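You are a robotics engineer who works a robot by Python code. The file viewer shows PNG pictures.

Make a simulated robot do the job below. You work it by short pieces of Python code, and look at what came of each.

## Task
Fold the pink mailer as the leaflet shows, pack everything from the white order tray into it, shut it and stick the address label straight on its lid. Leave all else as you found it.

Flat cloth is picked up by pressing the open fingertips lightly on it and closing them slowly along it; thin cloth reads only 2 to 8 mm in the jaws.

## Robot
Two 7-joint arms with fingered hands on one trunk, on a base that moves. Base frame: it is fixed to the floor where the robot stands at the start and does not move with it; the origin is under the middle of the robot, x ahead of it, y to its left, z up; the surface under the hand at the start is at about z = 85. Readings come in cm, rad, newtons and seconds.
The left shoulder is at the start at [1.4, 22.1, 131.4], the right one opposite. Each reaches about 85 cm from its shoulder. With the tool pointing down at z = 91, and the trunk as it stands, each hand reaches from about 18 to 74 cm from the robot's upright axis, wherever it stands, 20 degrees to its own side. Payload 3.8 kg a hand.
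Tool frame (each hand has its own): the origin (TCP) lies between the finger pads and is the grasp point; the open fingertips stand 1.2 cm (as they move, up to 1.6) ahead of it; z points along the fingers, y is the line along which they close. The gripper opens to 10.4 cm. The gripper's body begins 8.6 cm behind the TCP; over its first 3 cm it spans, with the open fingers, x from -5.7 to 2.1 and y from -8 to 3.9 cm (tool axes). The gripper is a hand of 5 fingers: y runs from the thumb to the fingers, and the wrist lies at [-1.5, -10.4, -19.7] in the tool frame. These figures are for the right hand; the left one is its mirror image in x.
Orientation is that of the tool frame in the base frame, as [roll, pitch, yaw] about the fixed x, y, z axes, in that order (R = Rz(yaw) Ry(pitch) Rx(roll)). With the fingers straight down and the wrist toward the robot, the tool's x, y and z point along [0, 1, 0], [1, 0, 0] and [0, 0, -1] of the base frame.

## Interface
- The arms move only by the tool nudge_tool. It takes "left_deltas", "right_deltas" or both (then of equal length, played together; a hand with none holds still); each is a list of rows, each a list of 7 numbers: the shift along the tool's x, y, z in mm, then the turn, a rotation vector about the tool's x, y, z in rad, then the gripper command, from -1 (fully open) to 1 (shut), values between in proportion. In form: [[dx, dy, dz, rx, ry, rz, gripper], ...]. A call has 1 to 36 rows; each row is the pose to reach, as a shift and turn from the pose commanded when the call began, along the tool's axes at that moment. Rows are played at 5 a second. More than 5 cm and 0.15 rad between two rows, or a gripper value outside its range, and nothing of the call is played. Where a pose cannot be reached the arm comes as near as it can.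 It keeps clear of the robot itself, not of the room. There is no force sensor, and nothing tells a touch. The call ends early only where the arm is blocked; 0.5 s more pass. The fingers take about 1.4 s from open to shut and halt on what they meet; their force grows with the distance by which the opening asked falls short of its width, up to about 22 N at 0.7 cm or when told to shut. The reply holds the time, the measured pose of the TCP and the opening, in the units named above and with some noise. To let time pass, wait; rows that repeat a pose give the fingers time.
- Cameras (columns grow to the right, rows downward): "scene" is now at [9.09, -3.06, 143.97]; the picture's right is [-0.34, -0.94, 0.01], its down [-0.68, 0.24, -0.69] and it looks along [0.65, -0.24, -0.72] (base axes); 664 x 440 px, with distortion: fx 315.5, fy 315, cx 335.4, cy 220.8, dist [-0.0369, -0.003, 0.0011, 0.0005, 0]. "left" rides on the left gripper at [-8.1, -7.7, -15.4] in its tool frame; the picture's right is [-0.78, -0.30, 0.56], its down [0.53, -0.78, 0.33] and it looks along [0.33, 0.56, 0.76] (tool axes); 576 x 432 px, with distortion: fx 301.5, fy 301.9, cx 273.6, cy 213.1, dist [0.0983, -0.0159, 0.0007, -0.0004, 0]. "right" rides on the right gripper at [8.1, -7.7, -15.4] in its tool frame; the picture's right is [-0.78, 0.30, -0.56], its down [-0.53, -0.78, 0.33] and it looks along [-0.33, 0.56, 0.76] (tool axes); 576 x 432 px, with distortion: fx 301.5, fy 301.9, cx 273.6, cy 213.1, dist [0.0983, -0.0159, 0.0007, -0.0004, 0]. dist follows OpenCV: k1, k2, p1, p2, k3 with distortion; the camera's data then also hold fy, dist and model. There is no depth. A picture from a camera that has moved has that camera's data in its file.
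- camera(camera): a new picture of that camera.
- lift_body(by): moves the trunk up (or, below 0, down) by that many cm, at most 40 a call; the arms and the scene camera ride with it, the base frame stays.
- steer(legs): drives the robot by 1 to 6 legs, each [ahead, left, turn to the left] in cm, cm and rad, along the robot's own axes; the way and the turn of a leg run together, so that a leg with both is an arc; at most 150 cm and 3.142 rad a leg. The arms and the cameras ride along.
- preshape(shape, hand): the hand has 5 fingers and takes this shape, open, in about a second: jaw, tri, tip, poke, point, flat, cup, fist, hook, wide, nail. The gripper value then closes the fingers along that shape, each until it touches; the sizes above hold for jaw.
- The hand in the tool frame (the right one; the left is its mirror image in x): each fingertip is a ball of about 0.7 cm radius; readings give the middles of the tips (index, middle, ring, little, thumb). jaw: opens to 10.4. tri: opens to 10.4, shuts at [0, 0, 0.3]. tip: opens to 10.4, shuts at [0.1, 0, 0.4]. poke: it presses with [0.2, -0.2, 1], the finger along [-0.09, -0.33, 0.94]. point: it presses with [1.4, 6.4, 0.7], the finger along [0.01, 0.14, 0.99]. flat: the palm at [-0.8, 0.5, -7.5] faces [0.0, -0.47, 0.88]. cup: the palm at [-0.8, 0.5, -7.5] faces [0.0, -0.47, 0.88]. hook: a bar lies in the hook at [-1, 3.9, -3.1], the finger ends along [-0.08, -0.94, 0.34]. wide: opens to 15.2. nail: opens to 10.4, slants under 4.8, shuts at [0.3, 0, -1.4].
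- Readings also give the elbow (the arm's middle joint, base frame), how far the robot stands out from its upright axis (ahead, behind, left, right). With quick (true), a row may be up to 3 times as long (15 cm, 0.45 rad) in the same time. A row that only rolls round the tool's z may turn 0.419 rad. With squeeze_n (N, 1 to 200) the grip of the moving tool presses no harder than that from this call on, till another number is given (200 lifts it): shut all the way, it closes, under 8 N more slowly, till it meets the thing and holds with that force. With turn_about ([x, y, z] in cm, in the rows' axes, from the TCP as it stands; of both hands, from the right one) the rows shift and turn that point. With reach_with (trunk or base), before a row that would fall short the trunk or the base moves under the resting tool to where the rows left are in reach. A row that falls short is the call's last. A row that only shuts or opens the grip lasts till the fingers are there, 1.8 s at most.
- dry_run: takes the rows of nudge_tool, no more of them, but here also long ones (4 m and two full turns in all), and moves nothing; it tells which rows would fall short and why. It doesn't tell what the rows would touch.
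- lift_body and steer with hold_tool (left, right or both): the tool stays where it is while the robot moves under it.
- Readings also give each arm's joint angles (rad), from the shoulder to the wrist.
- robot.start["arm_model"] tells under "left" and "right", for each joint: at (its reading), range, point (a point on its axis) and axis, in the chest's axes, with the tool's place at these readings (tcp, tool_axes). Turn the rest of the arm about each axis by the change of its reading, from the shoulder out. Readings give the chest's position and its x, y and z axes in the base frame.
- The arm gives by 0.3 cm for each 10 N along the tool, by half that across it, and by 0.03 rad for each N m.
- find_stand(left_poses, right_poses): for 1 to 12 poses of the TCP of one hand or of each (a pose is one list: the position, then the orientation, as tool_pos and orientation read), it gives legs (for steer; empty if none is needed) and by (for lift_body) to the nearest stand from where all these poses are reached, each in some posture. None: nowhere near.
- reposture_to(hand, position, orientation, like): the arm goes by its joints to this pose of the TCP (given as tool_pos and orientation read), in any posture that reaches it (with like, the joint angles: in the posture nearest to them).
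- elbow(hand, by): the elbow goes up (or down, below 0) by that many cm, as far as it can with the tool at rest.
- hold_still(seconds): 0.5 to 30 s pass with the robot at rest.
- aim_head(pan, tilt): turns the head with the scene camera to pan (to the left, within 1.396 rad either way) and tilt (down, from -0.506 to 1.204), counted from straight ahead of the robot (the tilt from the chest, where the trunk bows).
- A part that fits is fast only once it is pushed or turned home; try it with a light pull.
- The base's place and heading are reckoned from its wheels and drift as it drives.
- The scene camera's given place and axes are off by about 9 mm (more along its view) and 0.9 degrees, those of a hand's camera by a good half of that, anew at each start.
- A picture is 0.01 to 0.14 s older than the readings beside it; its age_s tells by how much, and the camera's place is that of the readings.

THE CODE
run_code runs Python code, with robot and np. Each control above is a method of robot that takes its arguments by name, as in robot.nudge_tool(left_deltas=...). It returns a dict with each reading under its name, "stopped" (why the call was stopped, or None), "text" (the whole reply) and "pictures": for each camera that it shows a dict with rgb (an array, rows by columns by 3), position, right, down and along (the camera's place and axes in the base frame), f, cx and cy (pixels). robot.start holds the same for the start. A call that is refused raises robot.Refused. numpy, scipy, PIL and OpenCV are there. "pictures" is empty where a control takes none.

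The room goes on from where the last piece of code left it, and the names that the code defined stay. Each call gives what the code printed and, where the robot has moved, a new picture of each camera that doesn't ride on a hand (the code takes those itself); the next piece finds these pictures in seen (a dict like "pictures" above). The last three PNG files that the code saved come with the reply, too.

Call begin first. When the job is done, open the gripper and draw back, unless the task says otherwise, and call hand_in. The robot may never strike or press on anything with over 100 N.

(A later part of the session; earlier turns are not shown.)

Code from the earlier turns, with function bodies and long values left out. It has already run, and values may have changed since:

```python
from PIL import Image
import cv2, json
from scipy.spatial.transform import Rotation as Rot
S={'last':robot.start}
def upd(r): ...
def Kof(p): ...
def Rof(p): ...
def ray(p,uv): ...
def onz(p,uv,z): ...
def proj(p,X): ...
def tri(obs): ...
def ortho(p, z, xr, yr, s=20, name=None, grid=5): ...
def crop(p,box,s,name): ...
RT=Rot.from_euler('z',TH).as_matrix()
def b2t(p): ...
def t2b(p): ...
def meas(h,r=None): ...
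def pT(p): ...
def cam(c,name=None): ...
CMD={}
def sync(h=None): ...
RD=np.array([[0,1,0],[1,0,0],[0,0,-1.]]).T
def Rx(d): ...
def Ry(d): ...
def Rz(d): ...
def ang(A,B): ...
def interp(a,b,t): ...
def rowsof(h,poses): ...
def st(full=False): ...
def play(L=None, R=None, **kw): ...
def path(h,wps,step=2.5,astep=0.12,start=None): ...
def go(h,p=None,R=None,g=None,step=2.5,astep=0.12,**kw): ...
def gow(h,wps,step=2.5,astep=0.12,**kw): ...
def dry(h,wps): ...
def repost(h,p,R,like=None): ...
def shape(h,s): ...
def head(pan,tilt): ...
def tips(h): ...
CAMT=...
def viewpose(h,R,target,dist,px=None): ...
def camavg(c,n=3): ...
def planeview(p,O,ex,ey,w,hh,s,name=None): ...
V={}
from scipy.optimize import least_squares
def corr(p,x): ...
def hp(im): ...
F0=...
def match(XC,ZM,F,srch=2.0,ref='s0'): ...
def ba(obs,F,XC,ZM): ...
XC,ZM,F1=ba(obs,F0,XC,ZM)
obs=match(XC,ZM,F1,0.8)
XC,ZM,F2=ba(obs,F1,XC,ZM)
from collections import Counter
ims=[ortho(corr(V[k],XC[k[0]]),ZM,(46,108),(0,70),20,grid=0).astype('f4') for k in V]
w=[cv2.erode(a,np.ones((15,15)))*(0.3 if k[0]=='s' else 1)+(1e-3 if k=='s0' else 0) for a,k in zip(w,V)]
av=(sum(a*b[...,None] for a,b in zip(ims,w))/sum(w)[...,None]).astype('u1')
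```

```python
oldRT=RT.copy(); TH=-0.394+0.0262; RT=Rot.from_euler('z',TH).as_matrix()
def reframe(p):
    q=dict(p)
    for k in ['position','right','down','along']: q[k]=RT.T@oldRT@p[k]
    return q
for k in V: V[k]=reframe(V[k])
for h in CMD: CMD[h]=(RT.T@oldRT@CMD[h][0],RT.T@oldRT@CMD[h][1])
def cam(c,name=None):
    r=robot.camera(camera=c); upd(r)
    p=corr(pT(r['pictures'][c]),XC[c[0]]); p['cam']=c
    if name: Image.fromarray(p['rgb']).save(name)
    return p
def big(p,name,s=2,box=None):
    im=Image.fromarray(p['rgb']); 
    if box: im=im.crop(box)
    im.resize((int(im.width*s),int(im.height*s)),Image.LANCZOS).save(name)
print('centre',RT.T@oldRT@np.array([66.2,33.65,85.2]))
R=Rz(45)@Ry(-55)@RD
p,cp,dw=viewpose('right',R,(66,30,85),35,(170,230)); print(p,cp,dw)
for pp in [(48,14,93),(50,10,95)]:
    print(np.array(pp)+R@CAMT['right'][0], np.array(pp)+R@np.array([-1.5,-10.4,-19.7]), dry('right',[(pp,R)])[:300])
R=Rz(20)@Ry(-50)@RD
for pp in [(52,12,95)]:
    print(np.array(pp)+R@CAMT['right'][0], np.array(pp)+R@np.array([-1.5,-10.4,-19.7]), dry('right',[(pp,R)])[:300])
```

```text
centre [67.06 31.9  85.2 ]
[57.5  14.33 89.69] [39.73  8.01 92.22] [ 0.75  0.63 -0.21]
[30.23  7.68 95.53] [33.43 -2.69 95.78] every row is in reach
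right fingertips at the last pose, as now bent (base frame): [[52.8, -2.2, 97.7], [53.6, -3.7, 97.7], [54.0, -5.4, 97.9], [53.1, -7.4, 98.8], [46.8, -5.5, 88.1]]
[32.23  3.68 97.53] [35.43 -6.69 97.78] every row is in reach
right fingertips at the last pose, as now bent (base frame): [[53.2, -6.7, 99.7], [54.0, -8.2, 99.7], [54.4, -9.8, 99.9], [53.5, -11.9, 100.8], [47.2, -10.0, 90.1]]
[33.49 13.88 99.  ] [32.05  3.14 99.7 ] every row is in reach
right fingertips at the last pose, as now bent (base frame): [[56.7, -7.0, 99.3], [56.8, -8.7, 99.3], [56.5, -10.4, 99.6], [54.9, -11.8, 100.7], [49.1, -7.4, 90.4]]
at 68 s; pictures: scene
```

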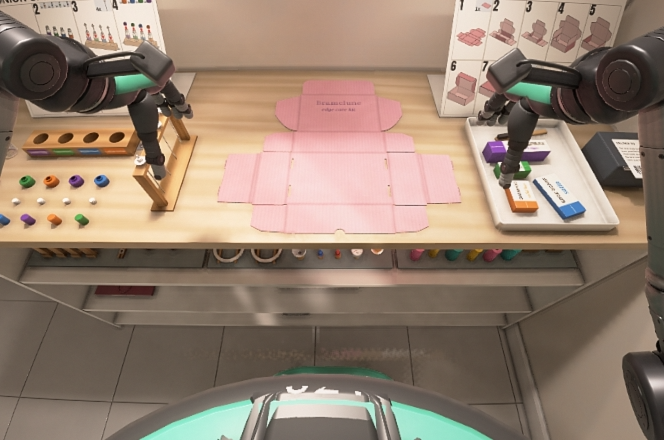

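```python
R=Rz(40)@Ry(-52)@RD
go('right',(56,13,95),R); st()
Q1=camavg('right'); big(Q1,'a.png',2.4)
shape('left','nail')
go('left',(56,36,96),RD); st(); print(S['last']['left_fingertips'])
Q2=camavg('right'); big(Q2,'b.png',2.4)
for g in [-0.5,0,0.3,0.6,1]:
    go('left',g=g); print(g,S['last']['left_grip_width'],S['last']['left_fingertips'])
go('left',g=0.3)
Q3=camavg('right'); big(Q3,'c.png',2.4)
```

```text
left [ 53.54  56.45 110.06] err [ 0.04 -0.17  0.06] angerr 0.004 w 10.37 jaw elb [ 22.08  73.94 110.06]
right [55.9  13.02 95.06] err [-0.1   0.02  0.06] angerr 0.003 w 10.38 jaw elb [  7.58   0.37 104.8 ]
left [56.03 35.96 95.99] err [ 0.03 -0.04 -0.01] angerr 0.008 w 10.41 nail elb [ 25.5   61.49 105.88]
right [55.87 13.   95.01] err [-0.13 -0.    0.01] angerr 0.004 w 10.38 jaw elb [  7.58   0.37 104.8 ]
[[0.0, 5.83, 0.19], [0.96, -0.38, -4.68], [2.46, -0.74, -5.42], [3.81, -0.76, -6.15], [-0.08, -5.92, 0.13]]
-0.5 7.95 [[0.01, 4.55, 0.42], [0.96, -0.38, -4.68], [2.46, -0.74, -5.42], [3.65, -0.89, -6.2], [-0.02, -4.65, 0.3]]
0 5.38 [[-0.01, 3.09, -0.99], [0.88, -0.39, -4.84], [2.46, -0.71, -5.64], [3.66, -0.78, -6.19], [0.06, -3.17, -1.09]]
0.3 3.56 [[-0.24, 2.57, -1.38], [0.87, -0.41, -4.69], [2.46, -0.71, -5.64], [3.57, -0.81, -6.19], [-0.08, -2.63, -1.53]]
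0.6 2.04 [[-0.28, 1.5, -1.52], [0.9, -0.42, -4.79], [2.46, -0.71, -5.64], [3.57, -0.81, -6.19], [-0.21, -1.72, -1.57]]
1 0.0 [[-0.36, 0.42, -1.3], [0.9, -0.42, -4.79], [2.46, -0.71, -5.64], [3.69, -0.85, -6.22], [-0.21, -0.7, -1.42]]
at 82 s; pictures: scene, a.png, b.png, c.png
```

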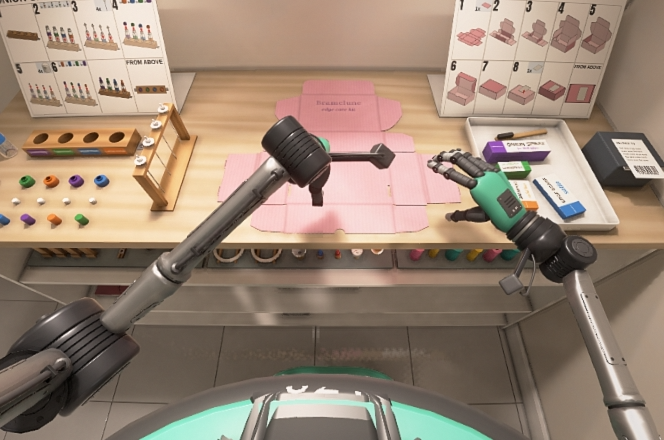

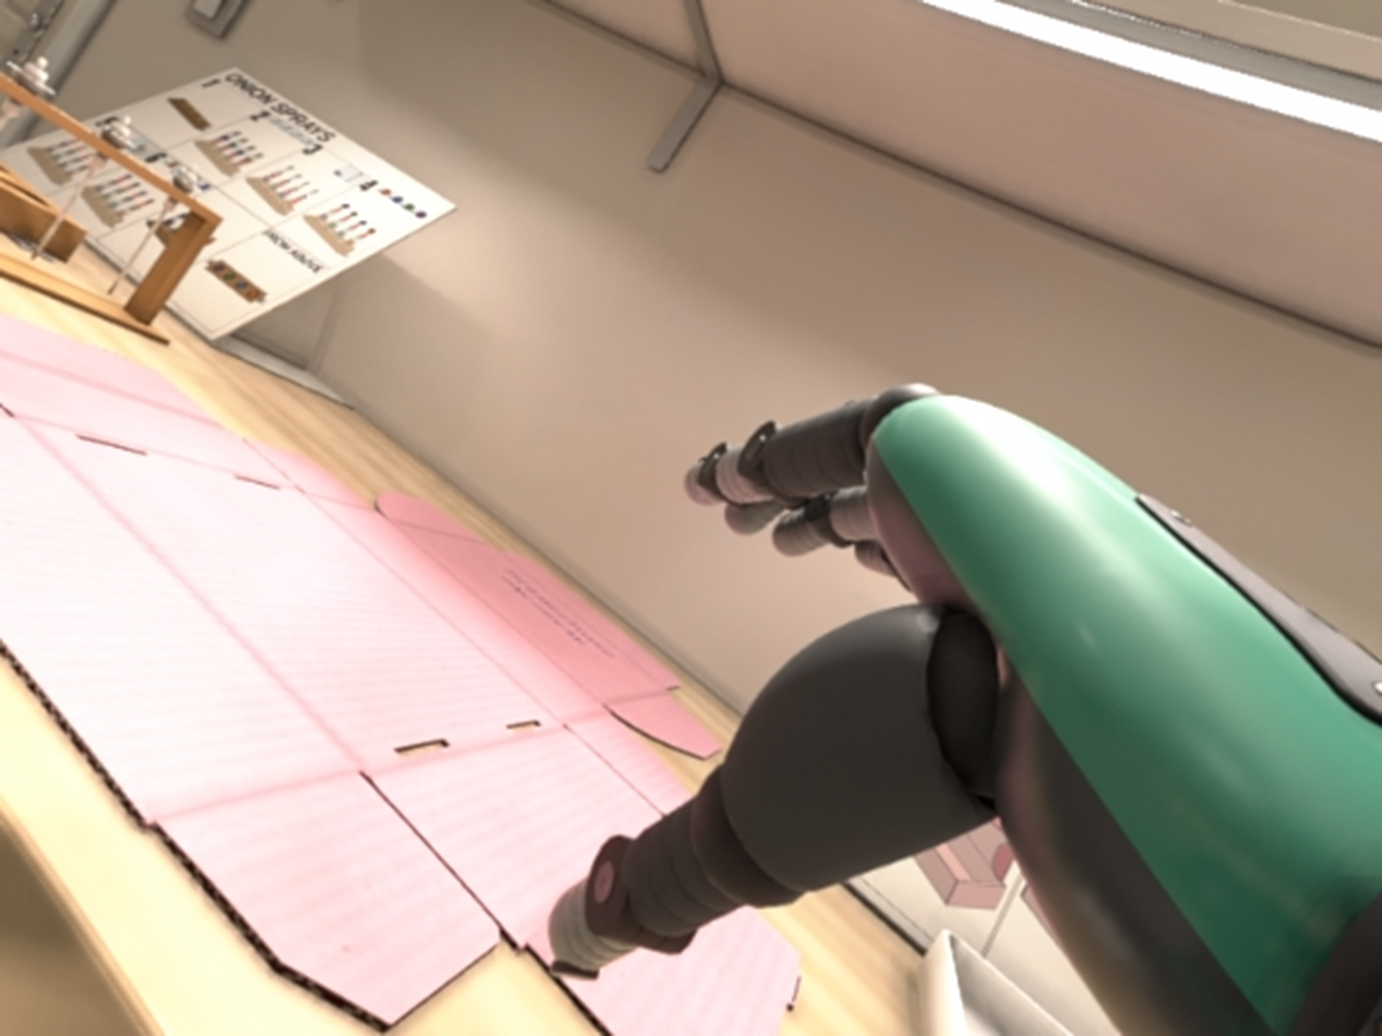

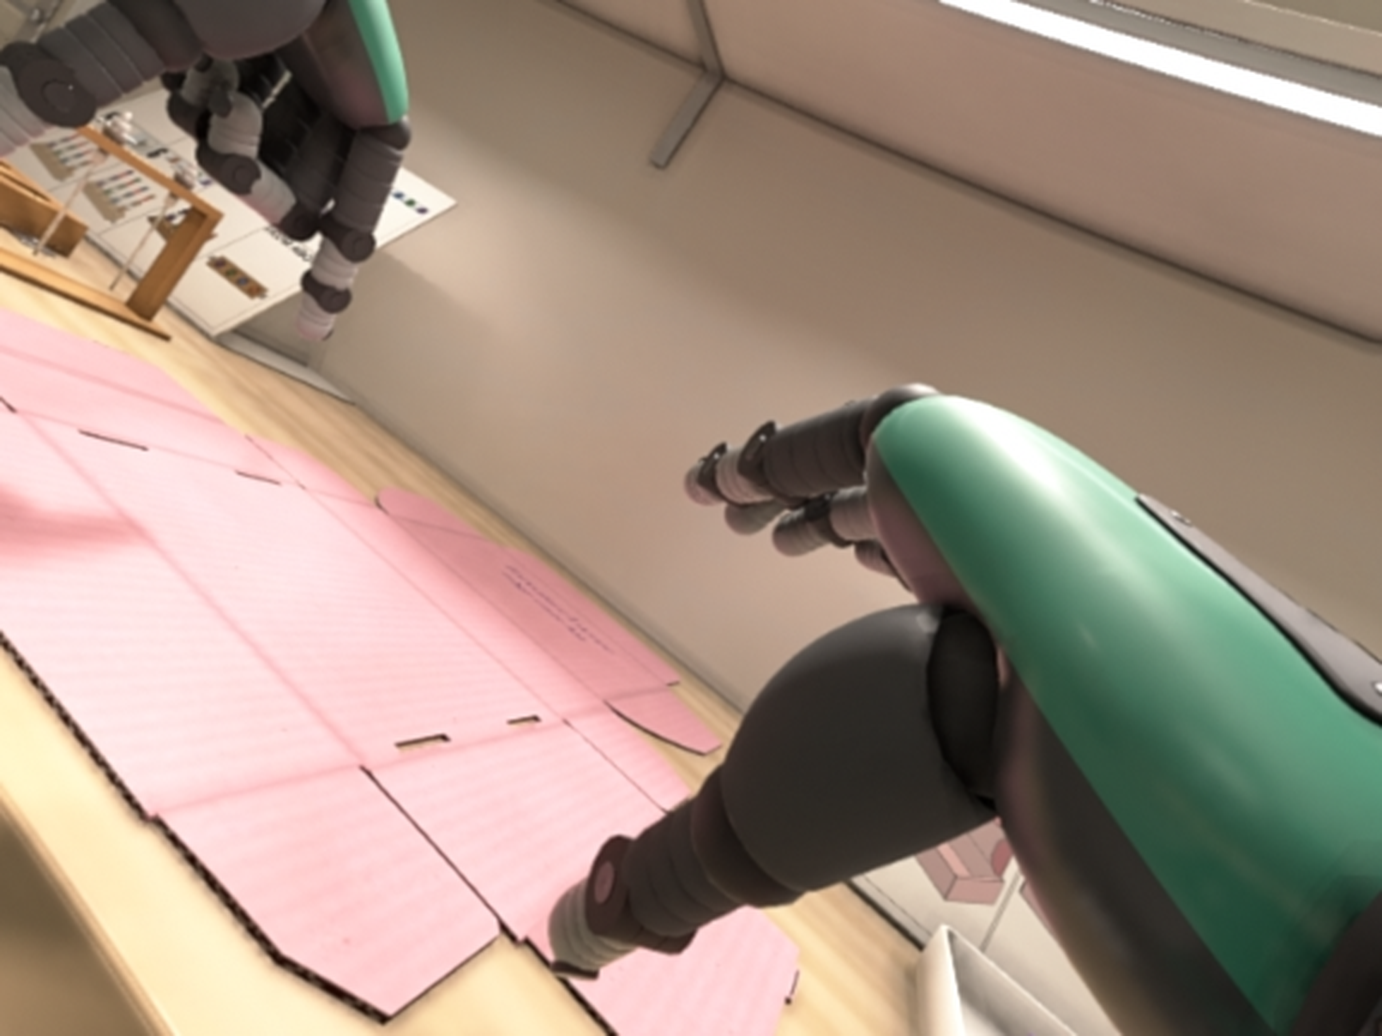

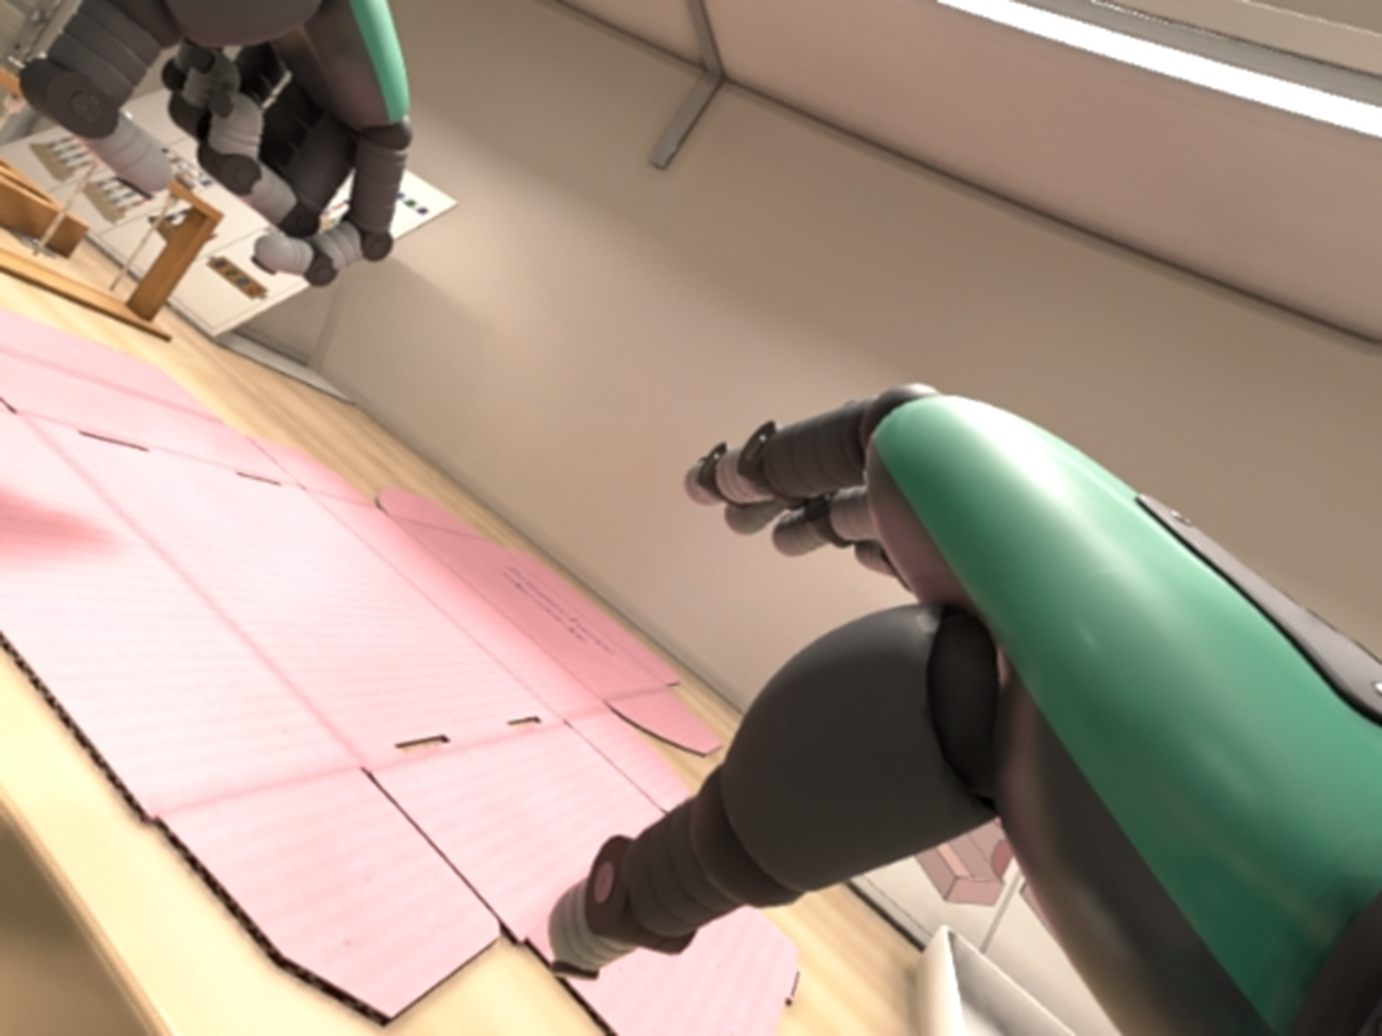

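```python
shape('right','fist')
go('right',(52,8,97),Rz(52)@Ry(-55)@RD)
go('left',(58,29,94),Rz(-45)@RD); st()
def sideview(h,c,yr=(-13,13),zr=(-16,4),s=25,x=0):
    p=camavg(c,2); P,R=meas(h)
    im=planeview(p,P+R@np.array([x,yr[0],zr[0]]),R[:,1],R[:,2],yr[1]-yr[0],zr[1]-zr[0],s)
    for y in range(yr[0],yr[1]+1):
        for z in range(zr[0],zr[1]+1):
            if y%2==0 and z%2==0: cv2.circle(im,(int((y-yr[0])*s),int((z-zr[0])*s)),3 if (y==0 and z==0) else 1,(0,0,255),-1)
    for tp in S['last'][h+'_fingertips']:
        cv2.drawMarker(im,(int((tp[1]-yr[0])*s),int((tp[2]-zr[0])*s)),(255,255,0),cv2.MARKER_CROSS,8,1)
    return im
ims=[]
for g in [-1,0.1,0.4,1]:
    go('left',g=g); ims.append(sideview('left','right',(-8,8),(-8,2),42)); print(g,S['last']['left_fingertips'])
Image.fromarray(np.vstack([np.hstack(ims[:2]),np.hstack(ims[2:])])).save('a.png')
cam('right','b.png');
```

```text
left [58.05 29.01 94.11] err [0.05 0.01 0.11] angerr 0.004 w 3.67 nail elb [ 29.76  61.16 108.11]
right [51.98  7.98 97.14] err [-0.02 -0.02  0.14] angerr 0.005 w 9.6 fist elb [  8.37  -3.08 106.32]
-1 [[0.01, 5.81, 0.15], [0.85, -0.3, -4.71], [2.5, -0.66, -5.49], [3.58, -0.84, -6.22], [-0.09, -5.83, 0.27]]
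0.1 [[-0.09, 2.89, -1.45], [0.89, -0.38, -4.85], [2.49, -0.76, -5.62], [3.58, -0.84, -6.22], [-0.15, -2.83, -1.53]]
0.4 [[-0.18, 2.31, -1.35], [0.84, -0.45, -4.76], [2.49, -0.76, -5.62], [3.58, -0.84, -6.22], [-0.15, -2.37, -1.44]]
1 [[-0.44, 0.48, -1.27], [0.84, -0.45, -4.76], [2.49, -0.76, -5.62], [3.58, -0.84, -6.22], [-0.2, -0.71, -1.43]]
at 93 s; pictures: scene, a.png, b.png
```

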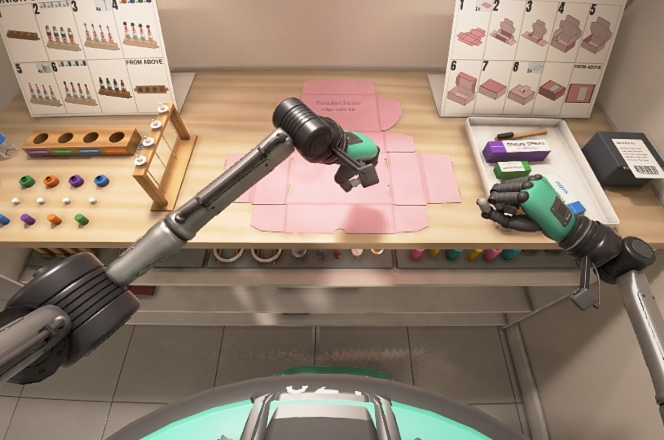

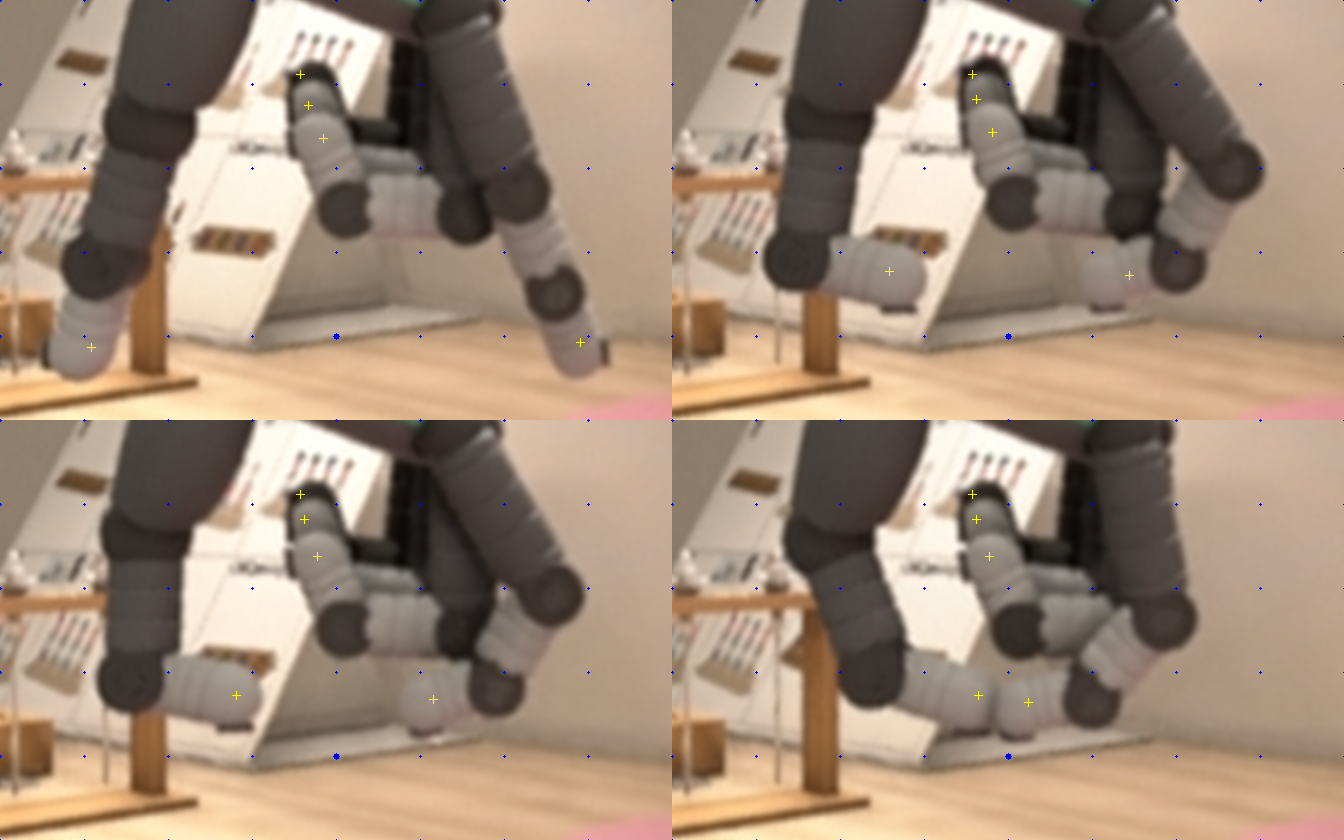

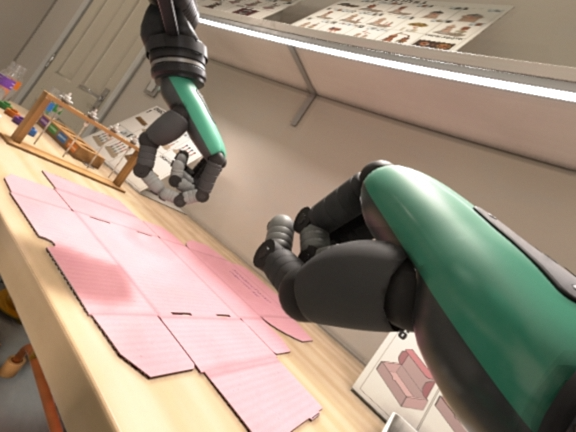

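```python
p=cam('right')
def onx(p,uv,x):
    d=ray(p,uv); o=p['position']; return o+d*((x-o[0])/d[:,0])[:,None]
def ony(p,uv,y):
    d=ray(p,uv); o=p['position']; return o+d*((y-o[1])/d[:,1])[:,None]
print('wall foot',onz(p,[[230,228]],85))
w=onx(p,[[316,93],[570,168]],109); print(w)
print(onz(p,[[300,38],[570,90]],w[:,2].mean()))
go('left',(58,29,95),g=-1)
ims=[]
for s_,g in [('jaw',-1),('jaw',1),('tip',1),('poke',-1),('point',-1),('flat',-1)]:
    shape('left',s_); 
    if g!=-1: go('left',g=g)
    ims.append(sideview('left','right',(-12,12),(-18,3),19)); print(s_,g,S['last']['left_fingertips'])
Image.fromarray(np.vstack([np.hstack(ims[:3]),np.hstack(ims[3:])])).save('a.png')
```

```text
wall foot [[149.91  89.37  85.  ]]
[[109.    59.24 139.89]
 [109.    -2.66 139.89]]
[[ 87.53  55.57 139.89]
 [ 88.18   3.44 139.89]]
jaw -1 [[-0.61, 5.74, 0.37], [0.91, 5.22, 0.44], [2.82, 5.28, 0.0], [4.37, 4.82, -1.33], [0.04, -6.0, 0.25]]
jaw 1 [[-0.62, 0.47, 0.38], [1.07, 0.3, 0.45], [2.68, 0.33, -0.01], [4.22, 0.61, -1.2], [-0.06, -0.62, 0.33]]
tip 1 [[0.11, 5.22, 0.37], [0.85, -0.42, -4.68], [2.49, -0.7, -5.53], [3.62, -0.82, -6.15], [-0.03, -1.97, 0.3]]
poke -1 [[-0.2, 0.3, 0.49], [0.91, -0.32, -4.61], [2.44, -0.68, -5.0], [3.77, -0.77, -5.68], [-1.13, 0.22, -3.97]]
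point -1 [[-1.4, 6.35, -0.19], [0.95, -0.7, -5.13], [2.47, -1.09, -5.82], [3.86, -1.09, -6.18], [-1.9, 3.42, -2.8]]
flat -1 [[-1.19, 9.51, -2.29], [1.12, 10.31, -1.62], [3.08, 8.95, -1.44], [5.49, 6.91, -3.04], [-4.17, 5.58, -4.79]]
at 110 s; pictures: scene, a.png
```

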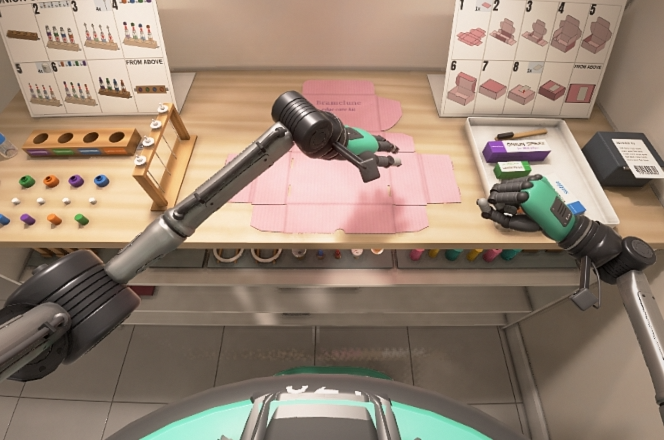

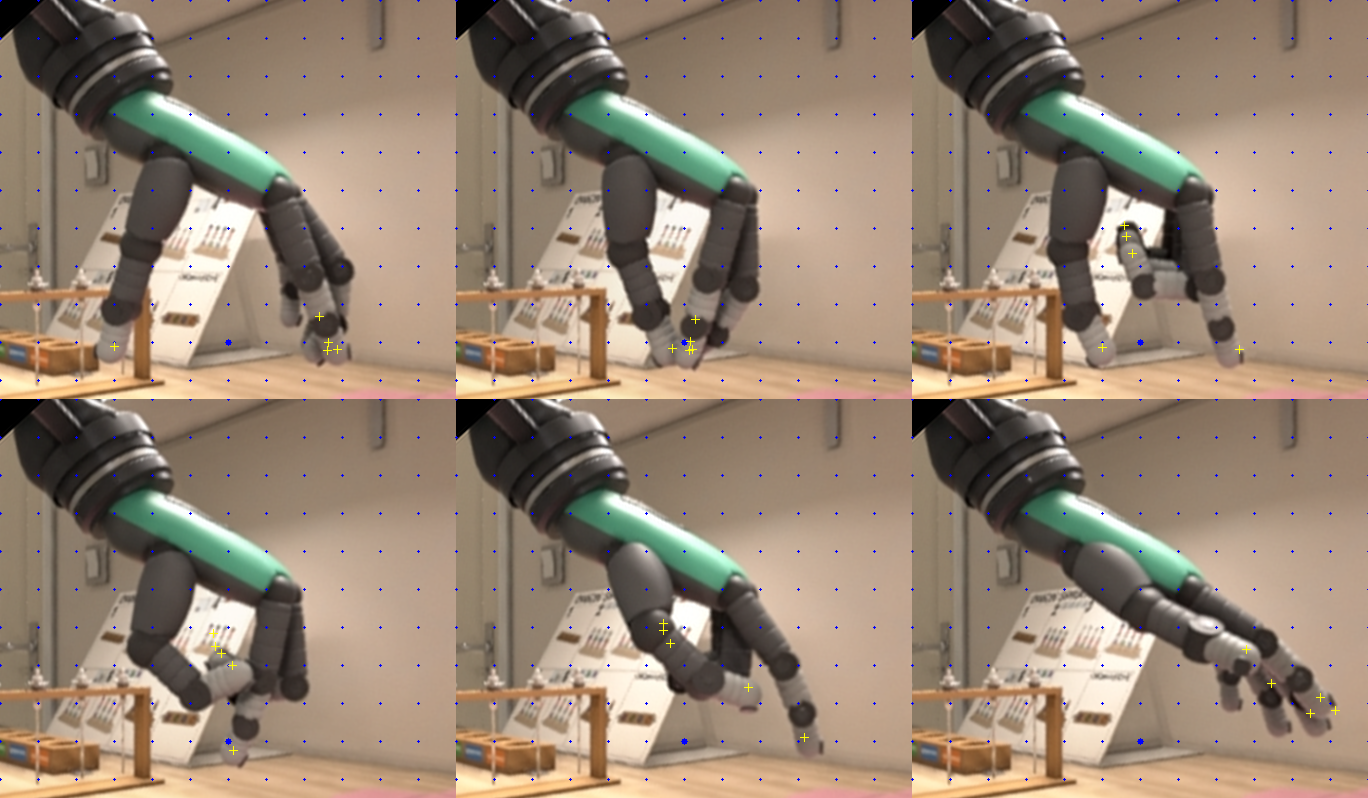

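```python
def wait(s): upd(robot.hold_still(seconds=s))
go('left',(52,48,102),RD); shape('left','nail')
go('right',(56,12,102),Rz(60)@Ry(-10)@RD); shape('right','jaw'); wait(1)
RH=Rz(75)@RD
go('right',(68,28.5,92),RH); go('right',(68,28.5,87.2)); wait(0.5)
for z in np.arange(86.8,85.7,-0.15):
    go('right',(68,28.5,z)); p,R=meas('right'); print('%.2f'%z,p,tips('right')[:,2],np.array(S['last']['right_fingertips'])[[0,1,4]].ravel())
st(True)
```

```text
86.80 [67.82 28.47 86.79] [86.52 86.38 86.74 88.69 86.55] [ 0.55  5.83  0.28 -1.02  5.93  0.42  0.   -6.03  0.23]
86.65 [67.84 28.53 86.75] [86.48 86.34 86.7  88.65 86.51] [ 0.55  5.83  0.28 -1.02  5.93  0.42  0.   -6.03  0.23]
86.50 [67.8  28.61 86.5 ] [86.23 86.09 86.45 88.4  86.26] [ 0.55  5.83  0.28 -1.02  5.93  0.42  0.   -6.03  0.23]
86.35 [67.98 28.53 86.55] [86.31 86.17 86.54 88.49 86.28] [ 0.55  5.83  0.28 -1.02  5.93  0.42  0.   -6.03  0.23]
86.20 [67.98 28.53 86.51] [86.27 86.13 86.5  88.44 86.24] [ 0.55  5.83  0.28 -1.02  5.93  0.42  0.   -6.03  0.23]
86.05 [67.86 28.48 86.21] [86.   85.87 86.24 88.19 85.9 ] [ 0.55  5.83  0.28 -1.02  5.93  0.42  0.   -6.03  0.23]
85.90 [67.87 28.5  86.16] [85.97 85.92 86.21 88.16 85.84] [ 0.55  5.83  0.28 -1.08  5.8   0.33  0.   -6.03  0.23]
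85.75 [67.86 28.52 86.27] [86.09 86.05 86.33 88.28 85.93] [ 0.55  5.83  0.28 -1.08  5.8   0.33  0.   -6.03  0.23]
left [ 51.61  48.04 102.08] err [-0.39  0.04  0.08] angerr 0.007 w 9.23 nail elb [ 21.14  71.71 108.18]
   q [0.26, 0.623, -0.513, 2.295, 0.274, -1.616, 0.768] z [ 0.01 -0.   -1.  ] y [ 1.   -0.    0.01]
right [67.86 28.52 86.27] err [-0.14  0.02  0.52] angerr 0.018 w 10.32 jaw elb [ 35.98   9.72 114.51]
   q [0.902, 0.129, -0.766, 0.644, 1.286, -1.066, -1.23] z [ 0.01  0.02 -1.  ] y [0.26 0.97 0.02]
chest [  8.02  34.04 131.41] [0.928, -0.3724, -0.0139] base [10.84 33.79  0.  ] -0.010199999999999987 [-38.4, 7.2] [63.7, 37.0, 45.2, 35.6] t 126.1
at 126 s; pictures: scene
```

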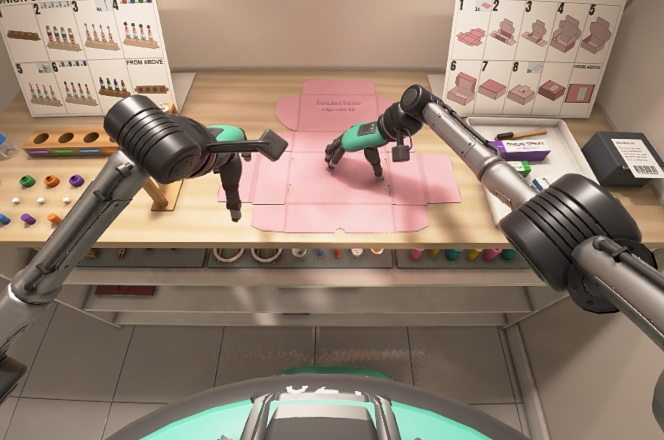

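```python
go('right',(68,28.5,85.9))
go('left',g=-0.05); wait(0.5); ft=np.array(S['last']['left_fingertips']); print(ft[[0,4]])
RN=Ry(-14)@RD
def at(P,R,pt): return np.array(P,float)-R@np.array(pt,float)
th=ft[4]
go('left',at((50.8,41,89),RN,th),RN); go('left',at((50.8,41,86.6),RN,th)); wait(0.5)
for z in np.arange(86.3,85.5,-0.15):
    go('left',at((50.8,41,z),RN,th)); print('%.2f'%z,tips('left')[[4,0]].ravel(),S['last']['left_fingertips'][4])
p=cam('left'); big(p,'a.png',4,(180,130,430,380))
```

```text
[[ 0.06  3.48 -0.92]
 [ 0.05 -3.44 -1.  ]]
86.30 [50.89 41.   86.45 57.62 41.   88.06] [0.05, -3.44, -1.0]
86.15 [50.84 41.03 86.17 57.57 41.04 87.78] [0.05, -3.44, -1.0]
86.00 [50.86 41.01 86.07 57.59 41.01 87.68] [0.05, -3.44, -1.0]
85.85 [50.77 41.06 85.84 57.5  41.07 87.45] [0.05, -3.44, -1.0]
85.70 [50.76 40.9  85.57 57.49 40.92 87.18] [0.05, -3.44, -1.0]
85.55 [50.8  40.83 85.62 57.47 40.89 87.16] [0.01, -3.37, -1.03]
at 138 s; pictures: scene, a.png
```

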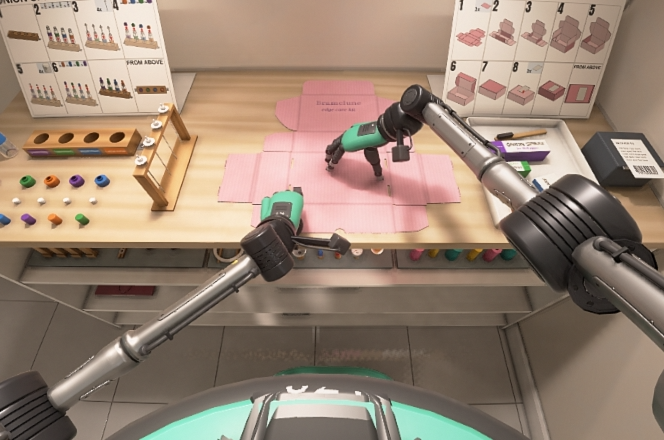

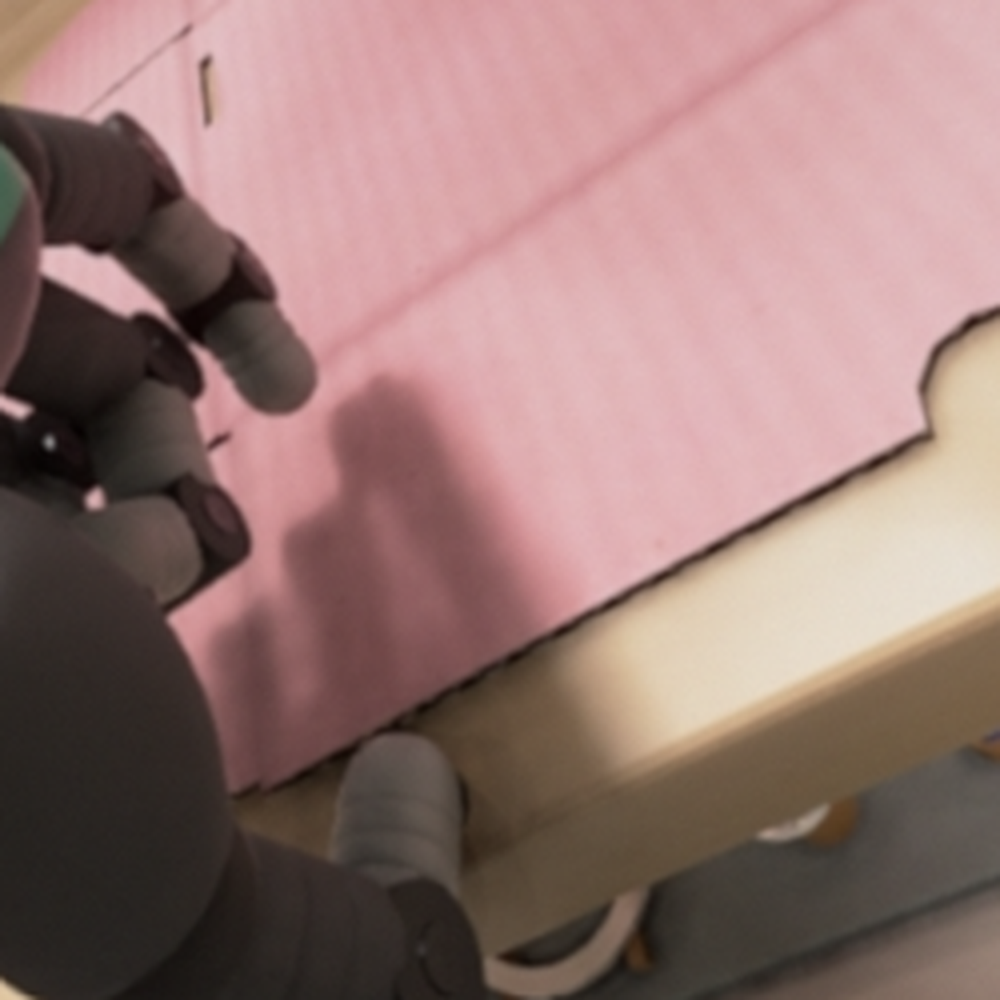

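```python
for u in [51.3,51.6,51.9,52.2,52.5]:
    go('left',at((u,41,85.6),RN,th)); print(u,tips('left')[4],S['last']['left_fingertips'][4])
p=cam('left'); big(p,'a.png',4,(180,130,430,380))
gow('left',[(at((59.4-6.9*np.cos(a),41,85.6+6.9*np.sin(a)),RN,th),) for a in np.radians([2,4,6,9,12])]); print(tips('left')[4],S['last']['left_fingertips'][4])
p=cam('left'); big(p,'b.png',4,(180,130,430,380))
```

```text
51.3 [51.09 40.9  85.82] [0.01, -3.57, -0.98]
51.6 [51.41 40.87 85.76] [0.01, -3.57, -0.98]
51.9 [51.74 40.92 85.69] [0.0, -3.52, -0.94]
52.2 [51.88 40.77 85.72] [0.0, -3.52, -0.94]
52.5 [51.77 40.75 85.87] [0.02, -3.76, -1.04]
[52.55 40.93 87.08] [-0.01, -3.47, -1.07]
at 142 s; pictures: scene, a.png, b.png
```

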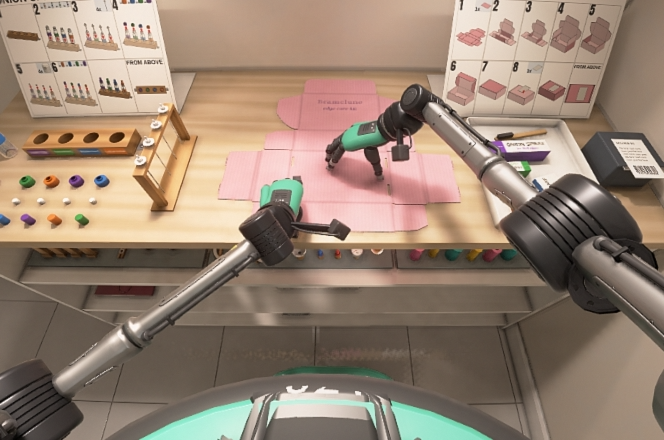

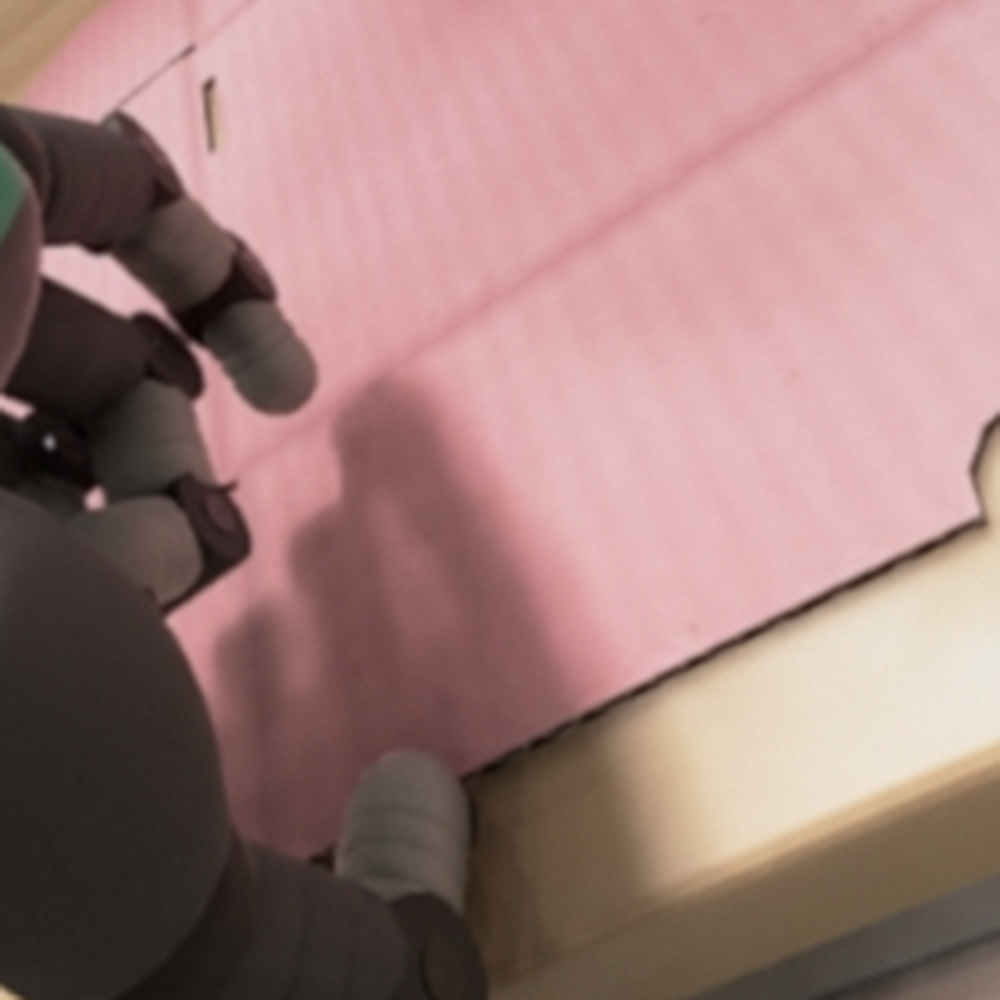

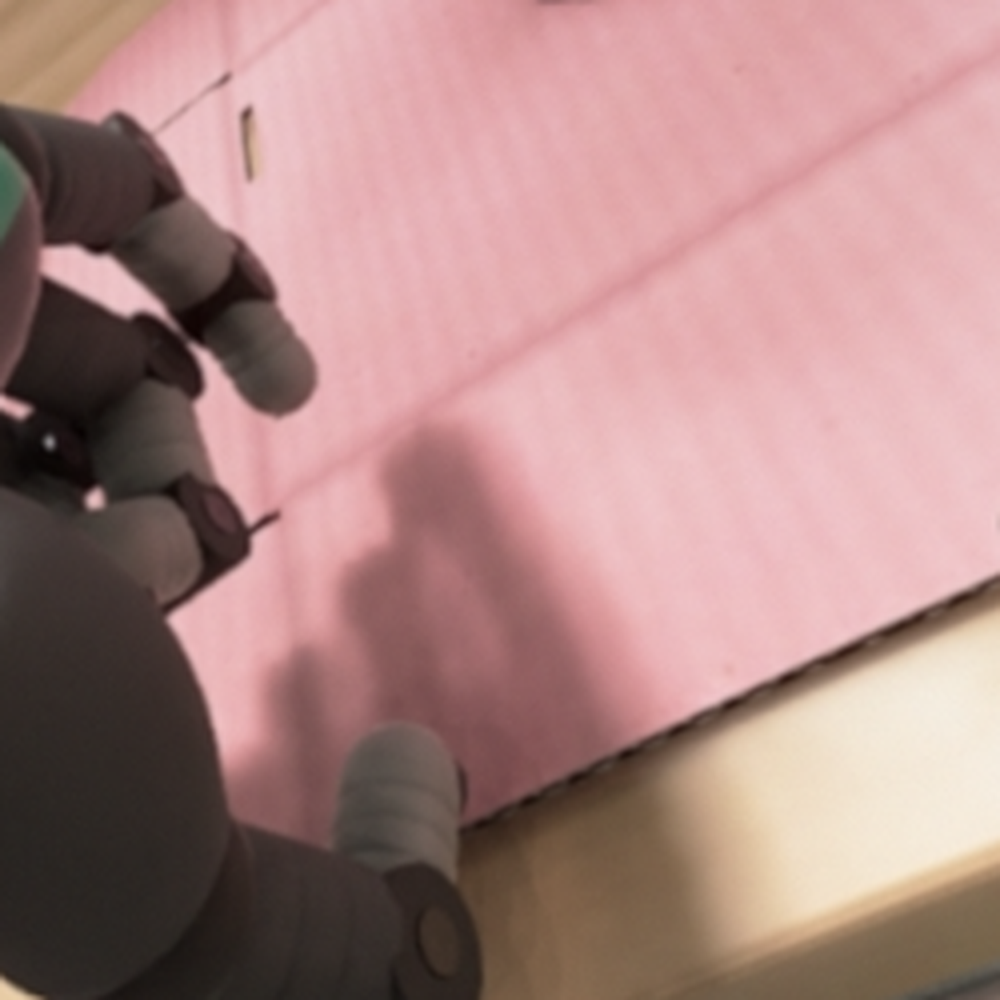

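```python
def T4(R=np.eye(3),p=(0,0,0)):
    M=np.eye(4);M[:3,:3]=R;M[:3,3]=p;return M
# each panel frame: x = away from its hinge, y = along the hinge, z = inner face normal
def child(P,org,yaw,a): return P@T4(Rz(yaw),(org[0],org[1],0))@T4(Ry(-a))
BX=dict(x=67.06,y=31.9,yaw=0.,z=85.15,pitch=0.,roll=0.,F=0.,B=0.,lid=0.,tuck=0.,wL=0.,wR=0.,eFL=0.,eFR=0.,eBL=0.,eBR=0.,sL=0.,sR=0.,pL=0.,pR=0.,iL=0.,iR=0.)
def rect(l,w0,w1=None): 
    w1=w0 if w1 is None else w1
    return [(0,-w0),(l,-w1),(l,w1),(0,w0)]
def panels(b):
    P={};B0=T4(Rz(b['yaw'])@Ry(b['pitch'])@Rx(b['roll']),(b['x'],b['y'],b['z']))
    P['base']=(B0,[(-7.7,-11.75),(7.7,-11.75),(7.7,11.75),(-7.7,11.75)])
    Fw=child(B0,(-7.7,0),180,b['F']); P['F']=(Fw,[(0,-11.5),(7.3,-11.5),(7.3,-1.1),(6.5,-.8),(6.2,0),(6.5,.8),(7.3,1.1),(7.3,11.5),(0,11.5)])
    Bw=child(B0,(7.7,0),0,b['B']); P['B']=(Bw,rect(7.35,11.5))
    ear=lambda s:[(0,-s*.3),(7.1,-s*.3),(7.1,-s*5.8),(4.8,-s*7.05),(0,-s*7.05)]
    P['eFR']=(child(Fw,(0,11.5),90,b['eFR']),ear(1)); P['eFL']=(child(Fw,(0,-11.5),-90,b['eFL']),ear(-1))
    P['eBL']=(child(Bw,(0,11.5),90,b['eBL']),ear(1)); P['eBR']=(child(Bw,(0,-11.5),-90,b['eBR']),ear(-1))
    Ld=child(Bw,(7.35,0),0,b['lid']); P['lid']=(Ld,rect(15.15,10.78))
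    P['tuck']=(child(Ld,(15.15,0),0,b['tuck']),[(0,-10.25),(5.3,-10.25),(6.3,-9.8),(6.7,-8.8),(6.7,8.8),(6.3,9.8),(5.3,10.25),(0,10.25)])
    wing=lambda s:[(w,-s*t) for t,w in [(0.25,0),(0.7,1.6),(2,3.3),(4,4.9),(6.4,6.4),(12.2,6.4),(14.4,0)]]
    P['wL']=(child(Ld,(0,10.78),90,b['wL']),wing(1)); P['wR']=(child(Ld,(0,-10.78),-90,b['wR']),wing(-1))
    for k,s in (('L',1),('R',-1)):
        A=child(B0,(0,s*11.75),90*s,b['s'+k]); P['s'+k]=(A,rect(7.3,7.7))
        Sp=child(A,(7.3,0),0,b['p'+k]); P['p'+k]=(Sp,rect(.8,7.35))
        P['i'+k]=(child(Sp,(.8,0),0,b['i'+k]),[(0,-7.35),(7.1,-7.15),(7.1,-5.3),(7.35,-5.2),(7.35,-2.8),(7.1,-2.7),(7.1,2.7),(7.35,2.8),(7.35,5.2),(7.1,5.3),(7.1,7.15),(0,7.35)])
        for j,t in enumerate((-1,1)):
            P['slot%s%d'%(k,j)]=(B0,[(t*2.4,s*10.95),(t*5.6,s*10.95),(t*5.6,s*11.45),(t*2.4,s*11.45)])
    return P
def pw(b,name,xy,z=0):
    M=panels(b)[name][0]; return (M@np.array([xy[0],xy[1],z,1]))[:3]
def polyw(M,pts): return (np.c_[np.array(pts,float),np.zeros(len(pts)),np.ones(len(pts))]@M.T)[:,:3]
def overlay(p,b=None,s=2,box=None,name=None,only=None,col=(0,90,255)):
    b=b or BX
    H,W=p['rgb'].shape[:2]; box=box or (0,0,W,H)
    im=Image.fromarray(p['rgb']).crop(box); im=np.array(im.resize((int(im.width*s),int(im.height*s)),Image.LANCZOS))
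    Rm=Rof(p)
    for k,(M,pts) in panels(b).items():
        if only is not None and k not in only: continue
        Wp=polyw(M,pts)
        for i in range(len(Wp)):
            A,B_=Wp[i],Wp[(i+1)%len(Wp)]; n=max(2,int(np.linalg.norm(A-B_)/0.5))
            X=np.linspace(A,B_,n); Xc=(X-p['position'])@Rm.T
            ok=(Xc[:,2]>1)&((Xc[:,0]**2+Xc[:,1]**2)<2*Xc[:,2]**2)
            if ok.any():
                for u in (proj(p,X[ok])-box[:2]+0.5)*s-0.5: cv2.circle(im,(int(round(u[0])),int(round(u[1]))),1,col,-1)
    if name: Image.fromarray(im).save(name)
    return im
overlay(corr(V['s0'],XC['s']),s=4,box=(200,70,480,250),name='a.png')
pr=cam('right'); overlay(pr,name='b.png'); pl=cam('left'); overlay(pl,name='c.png');
```

```text
at 142 s; pictures: a.png, b.png, c.png
```

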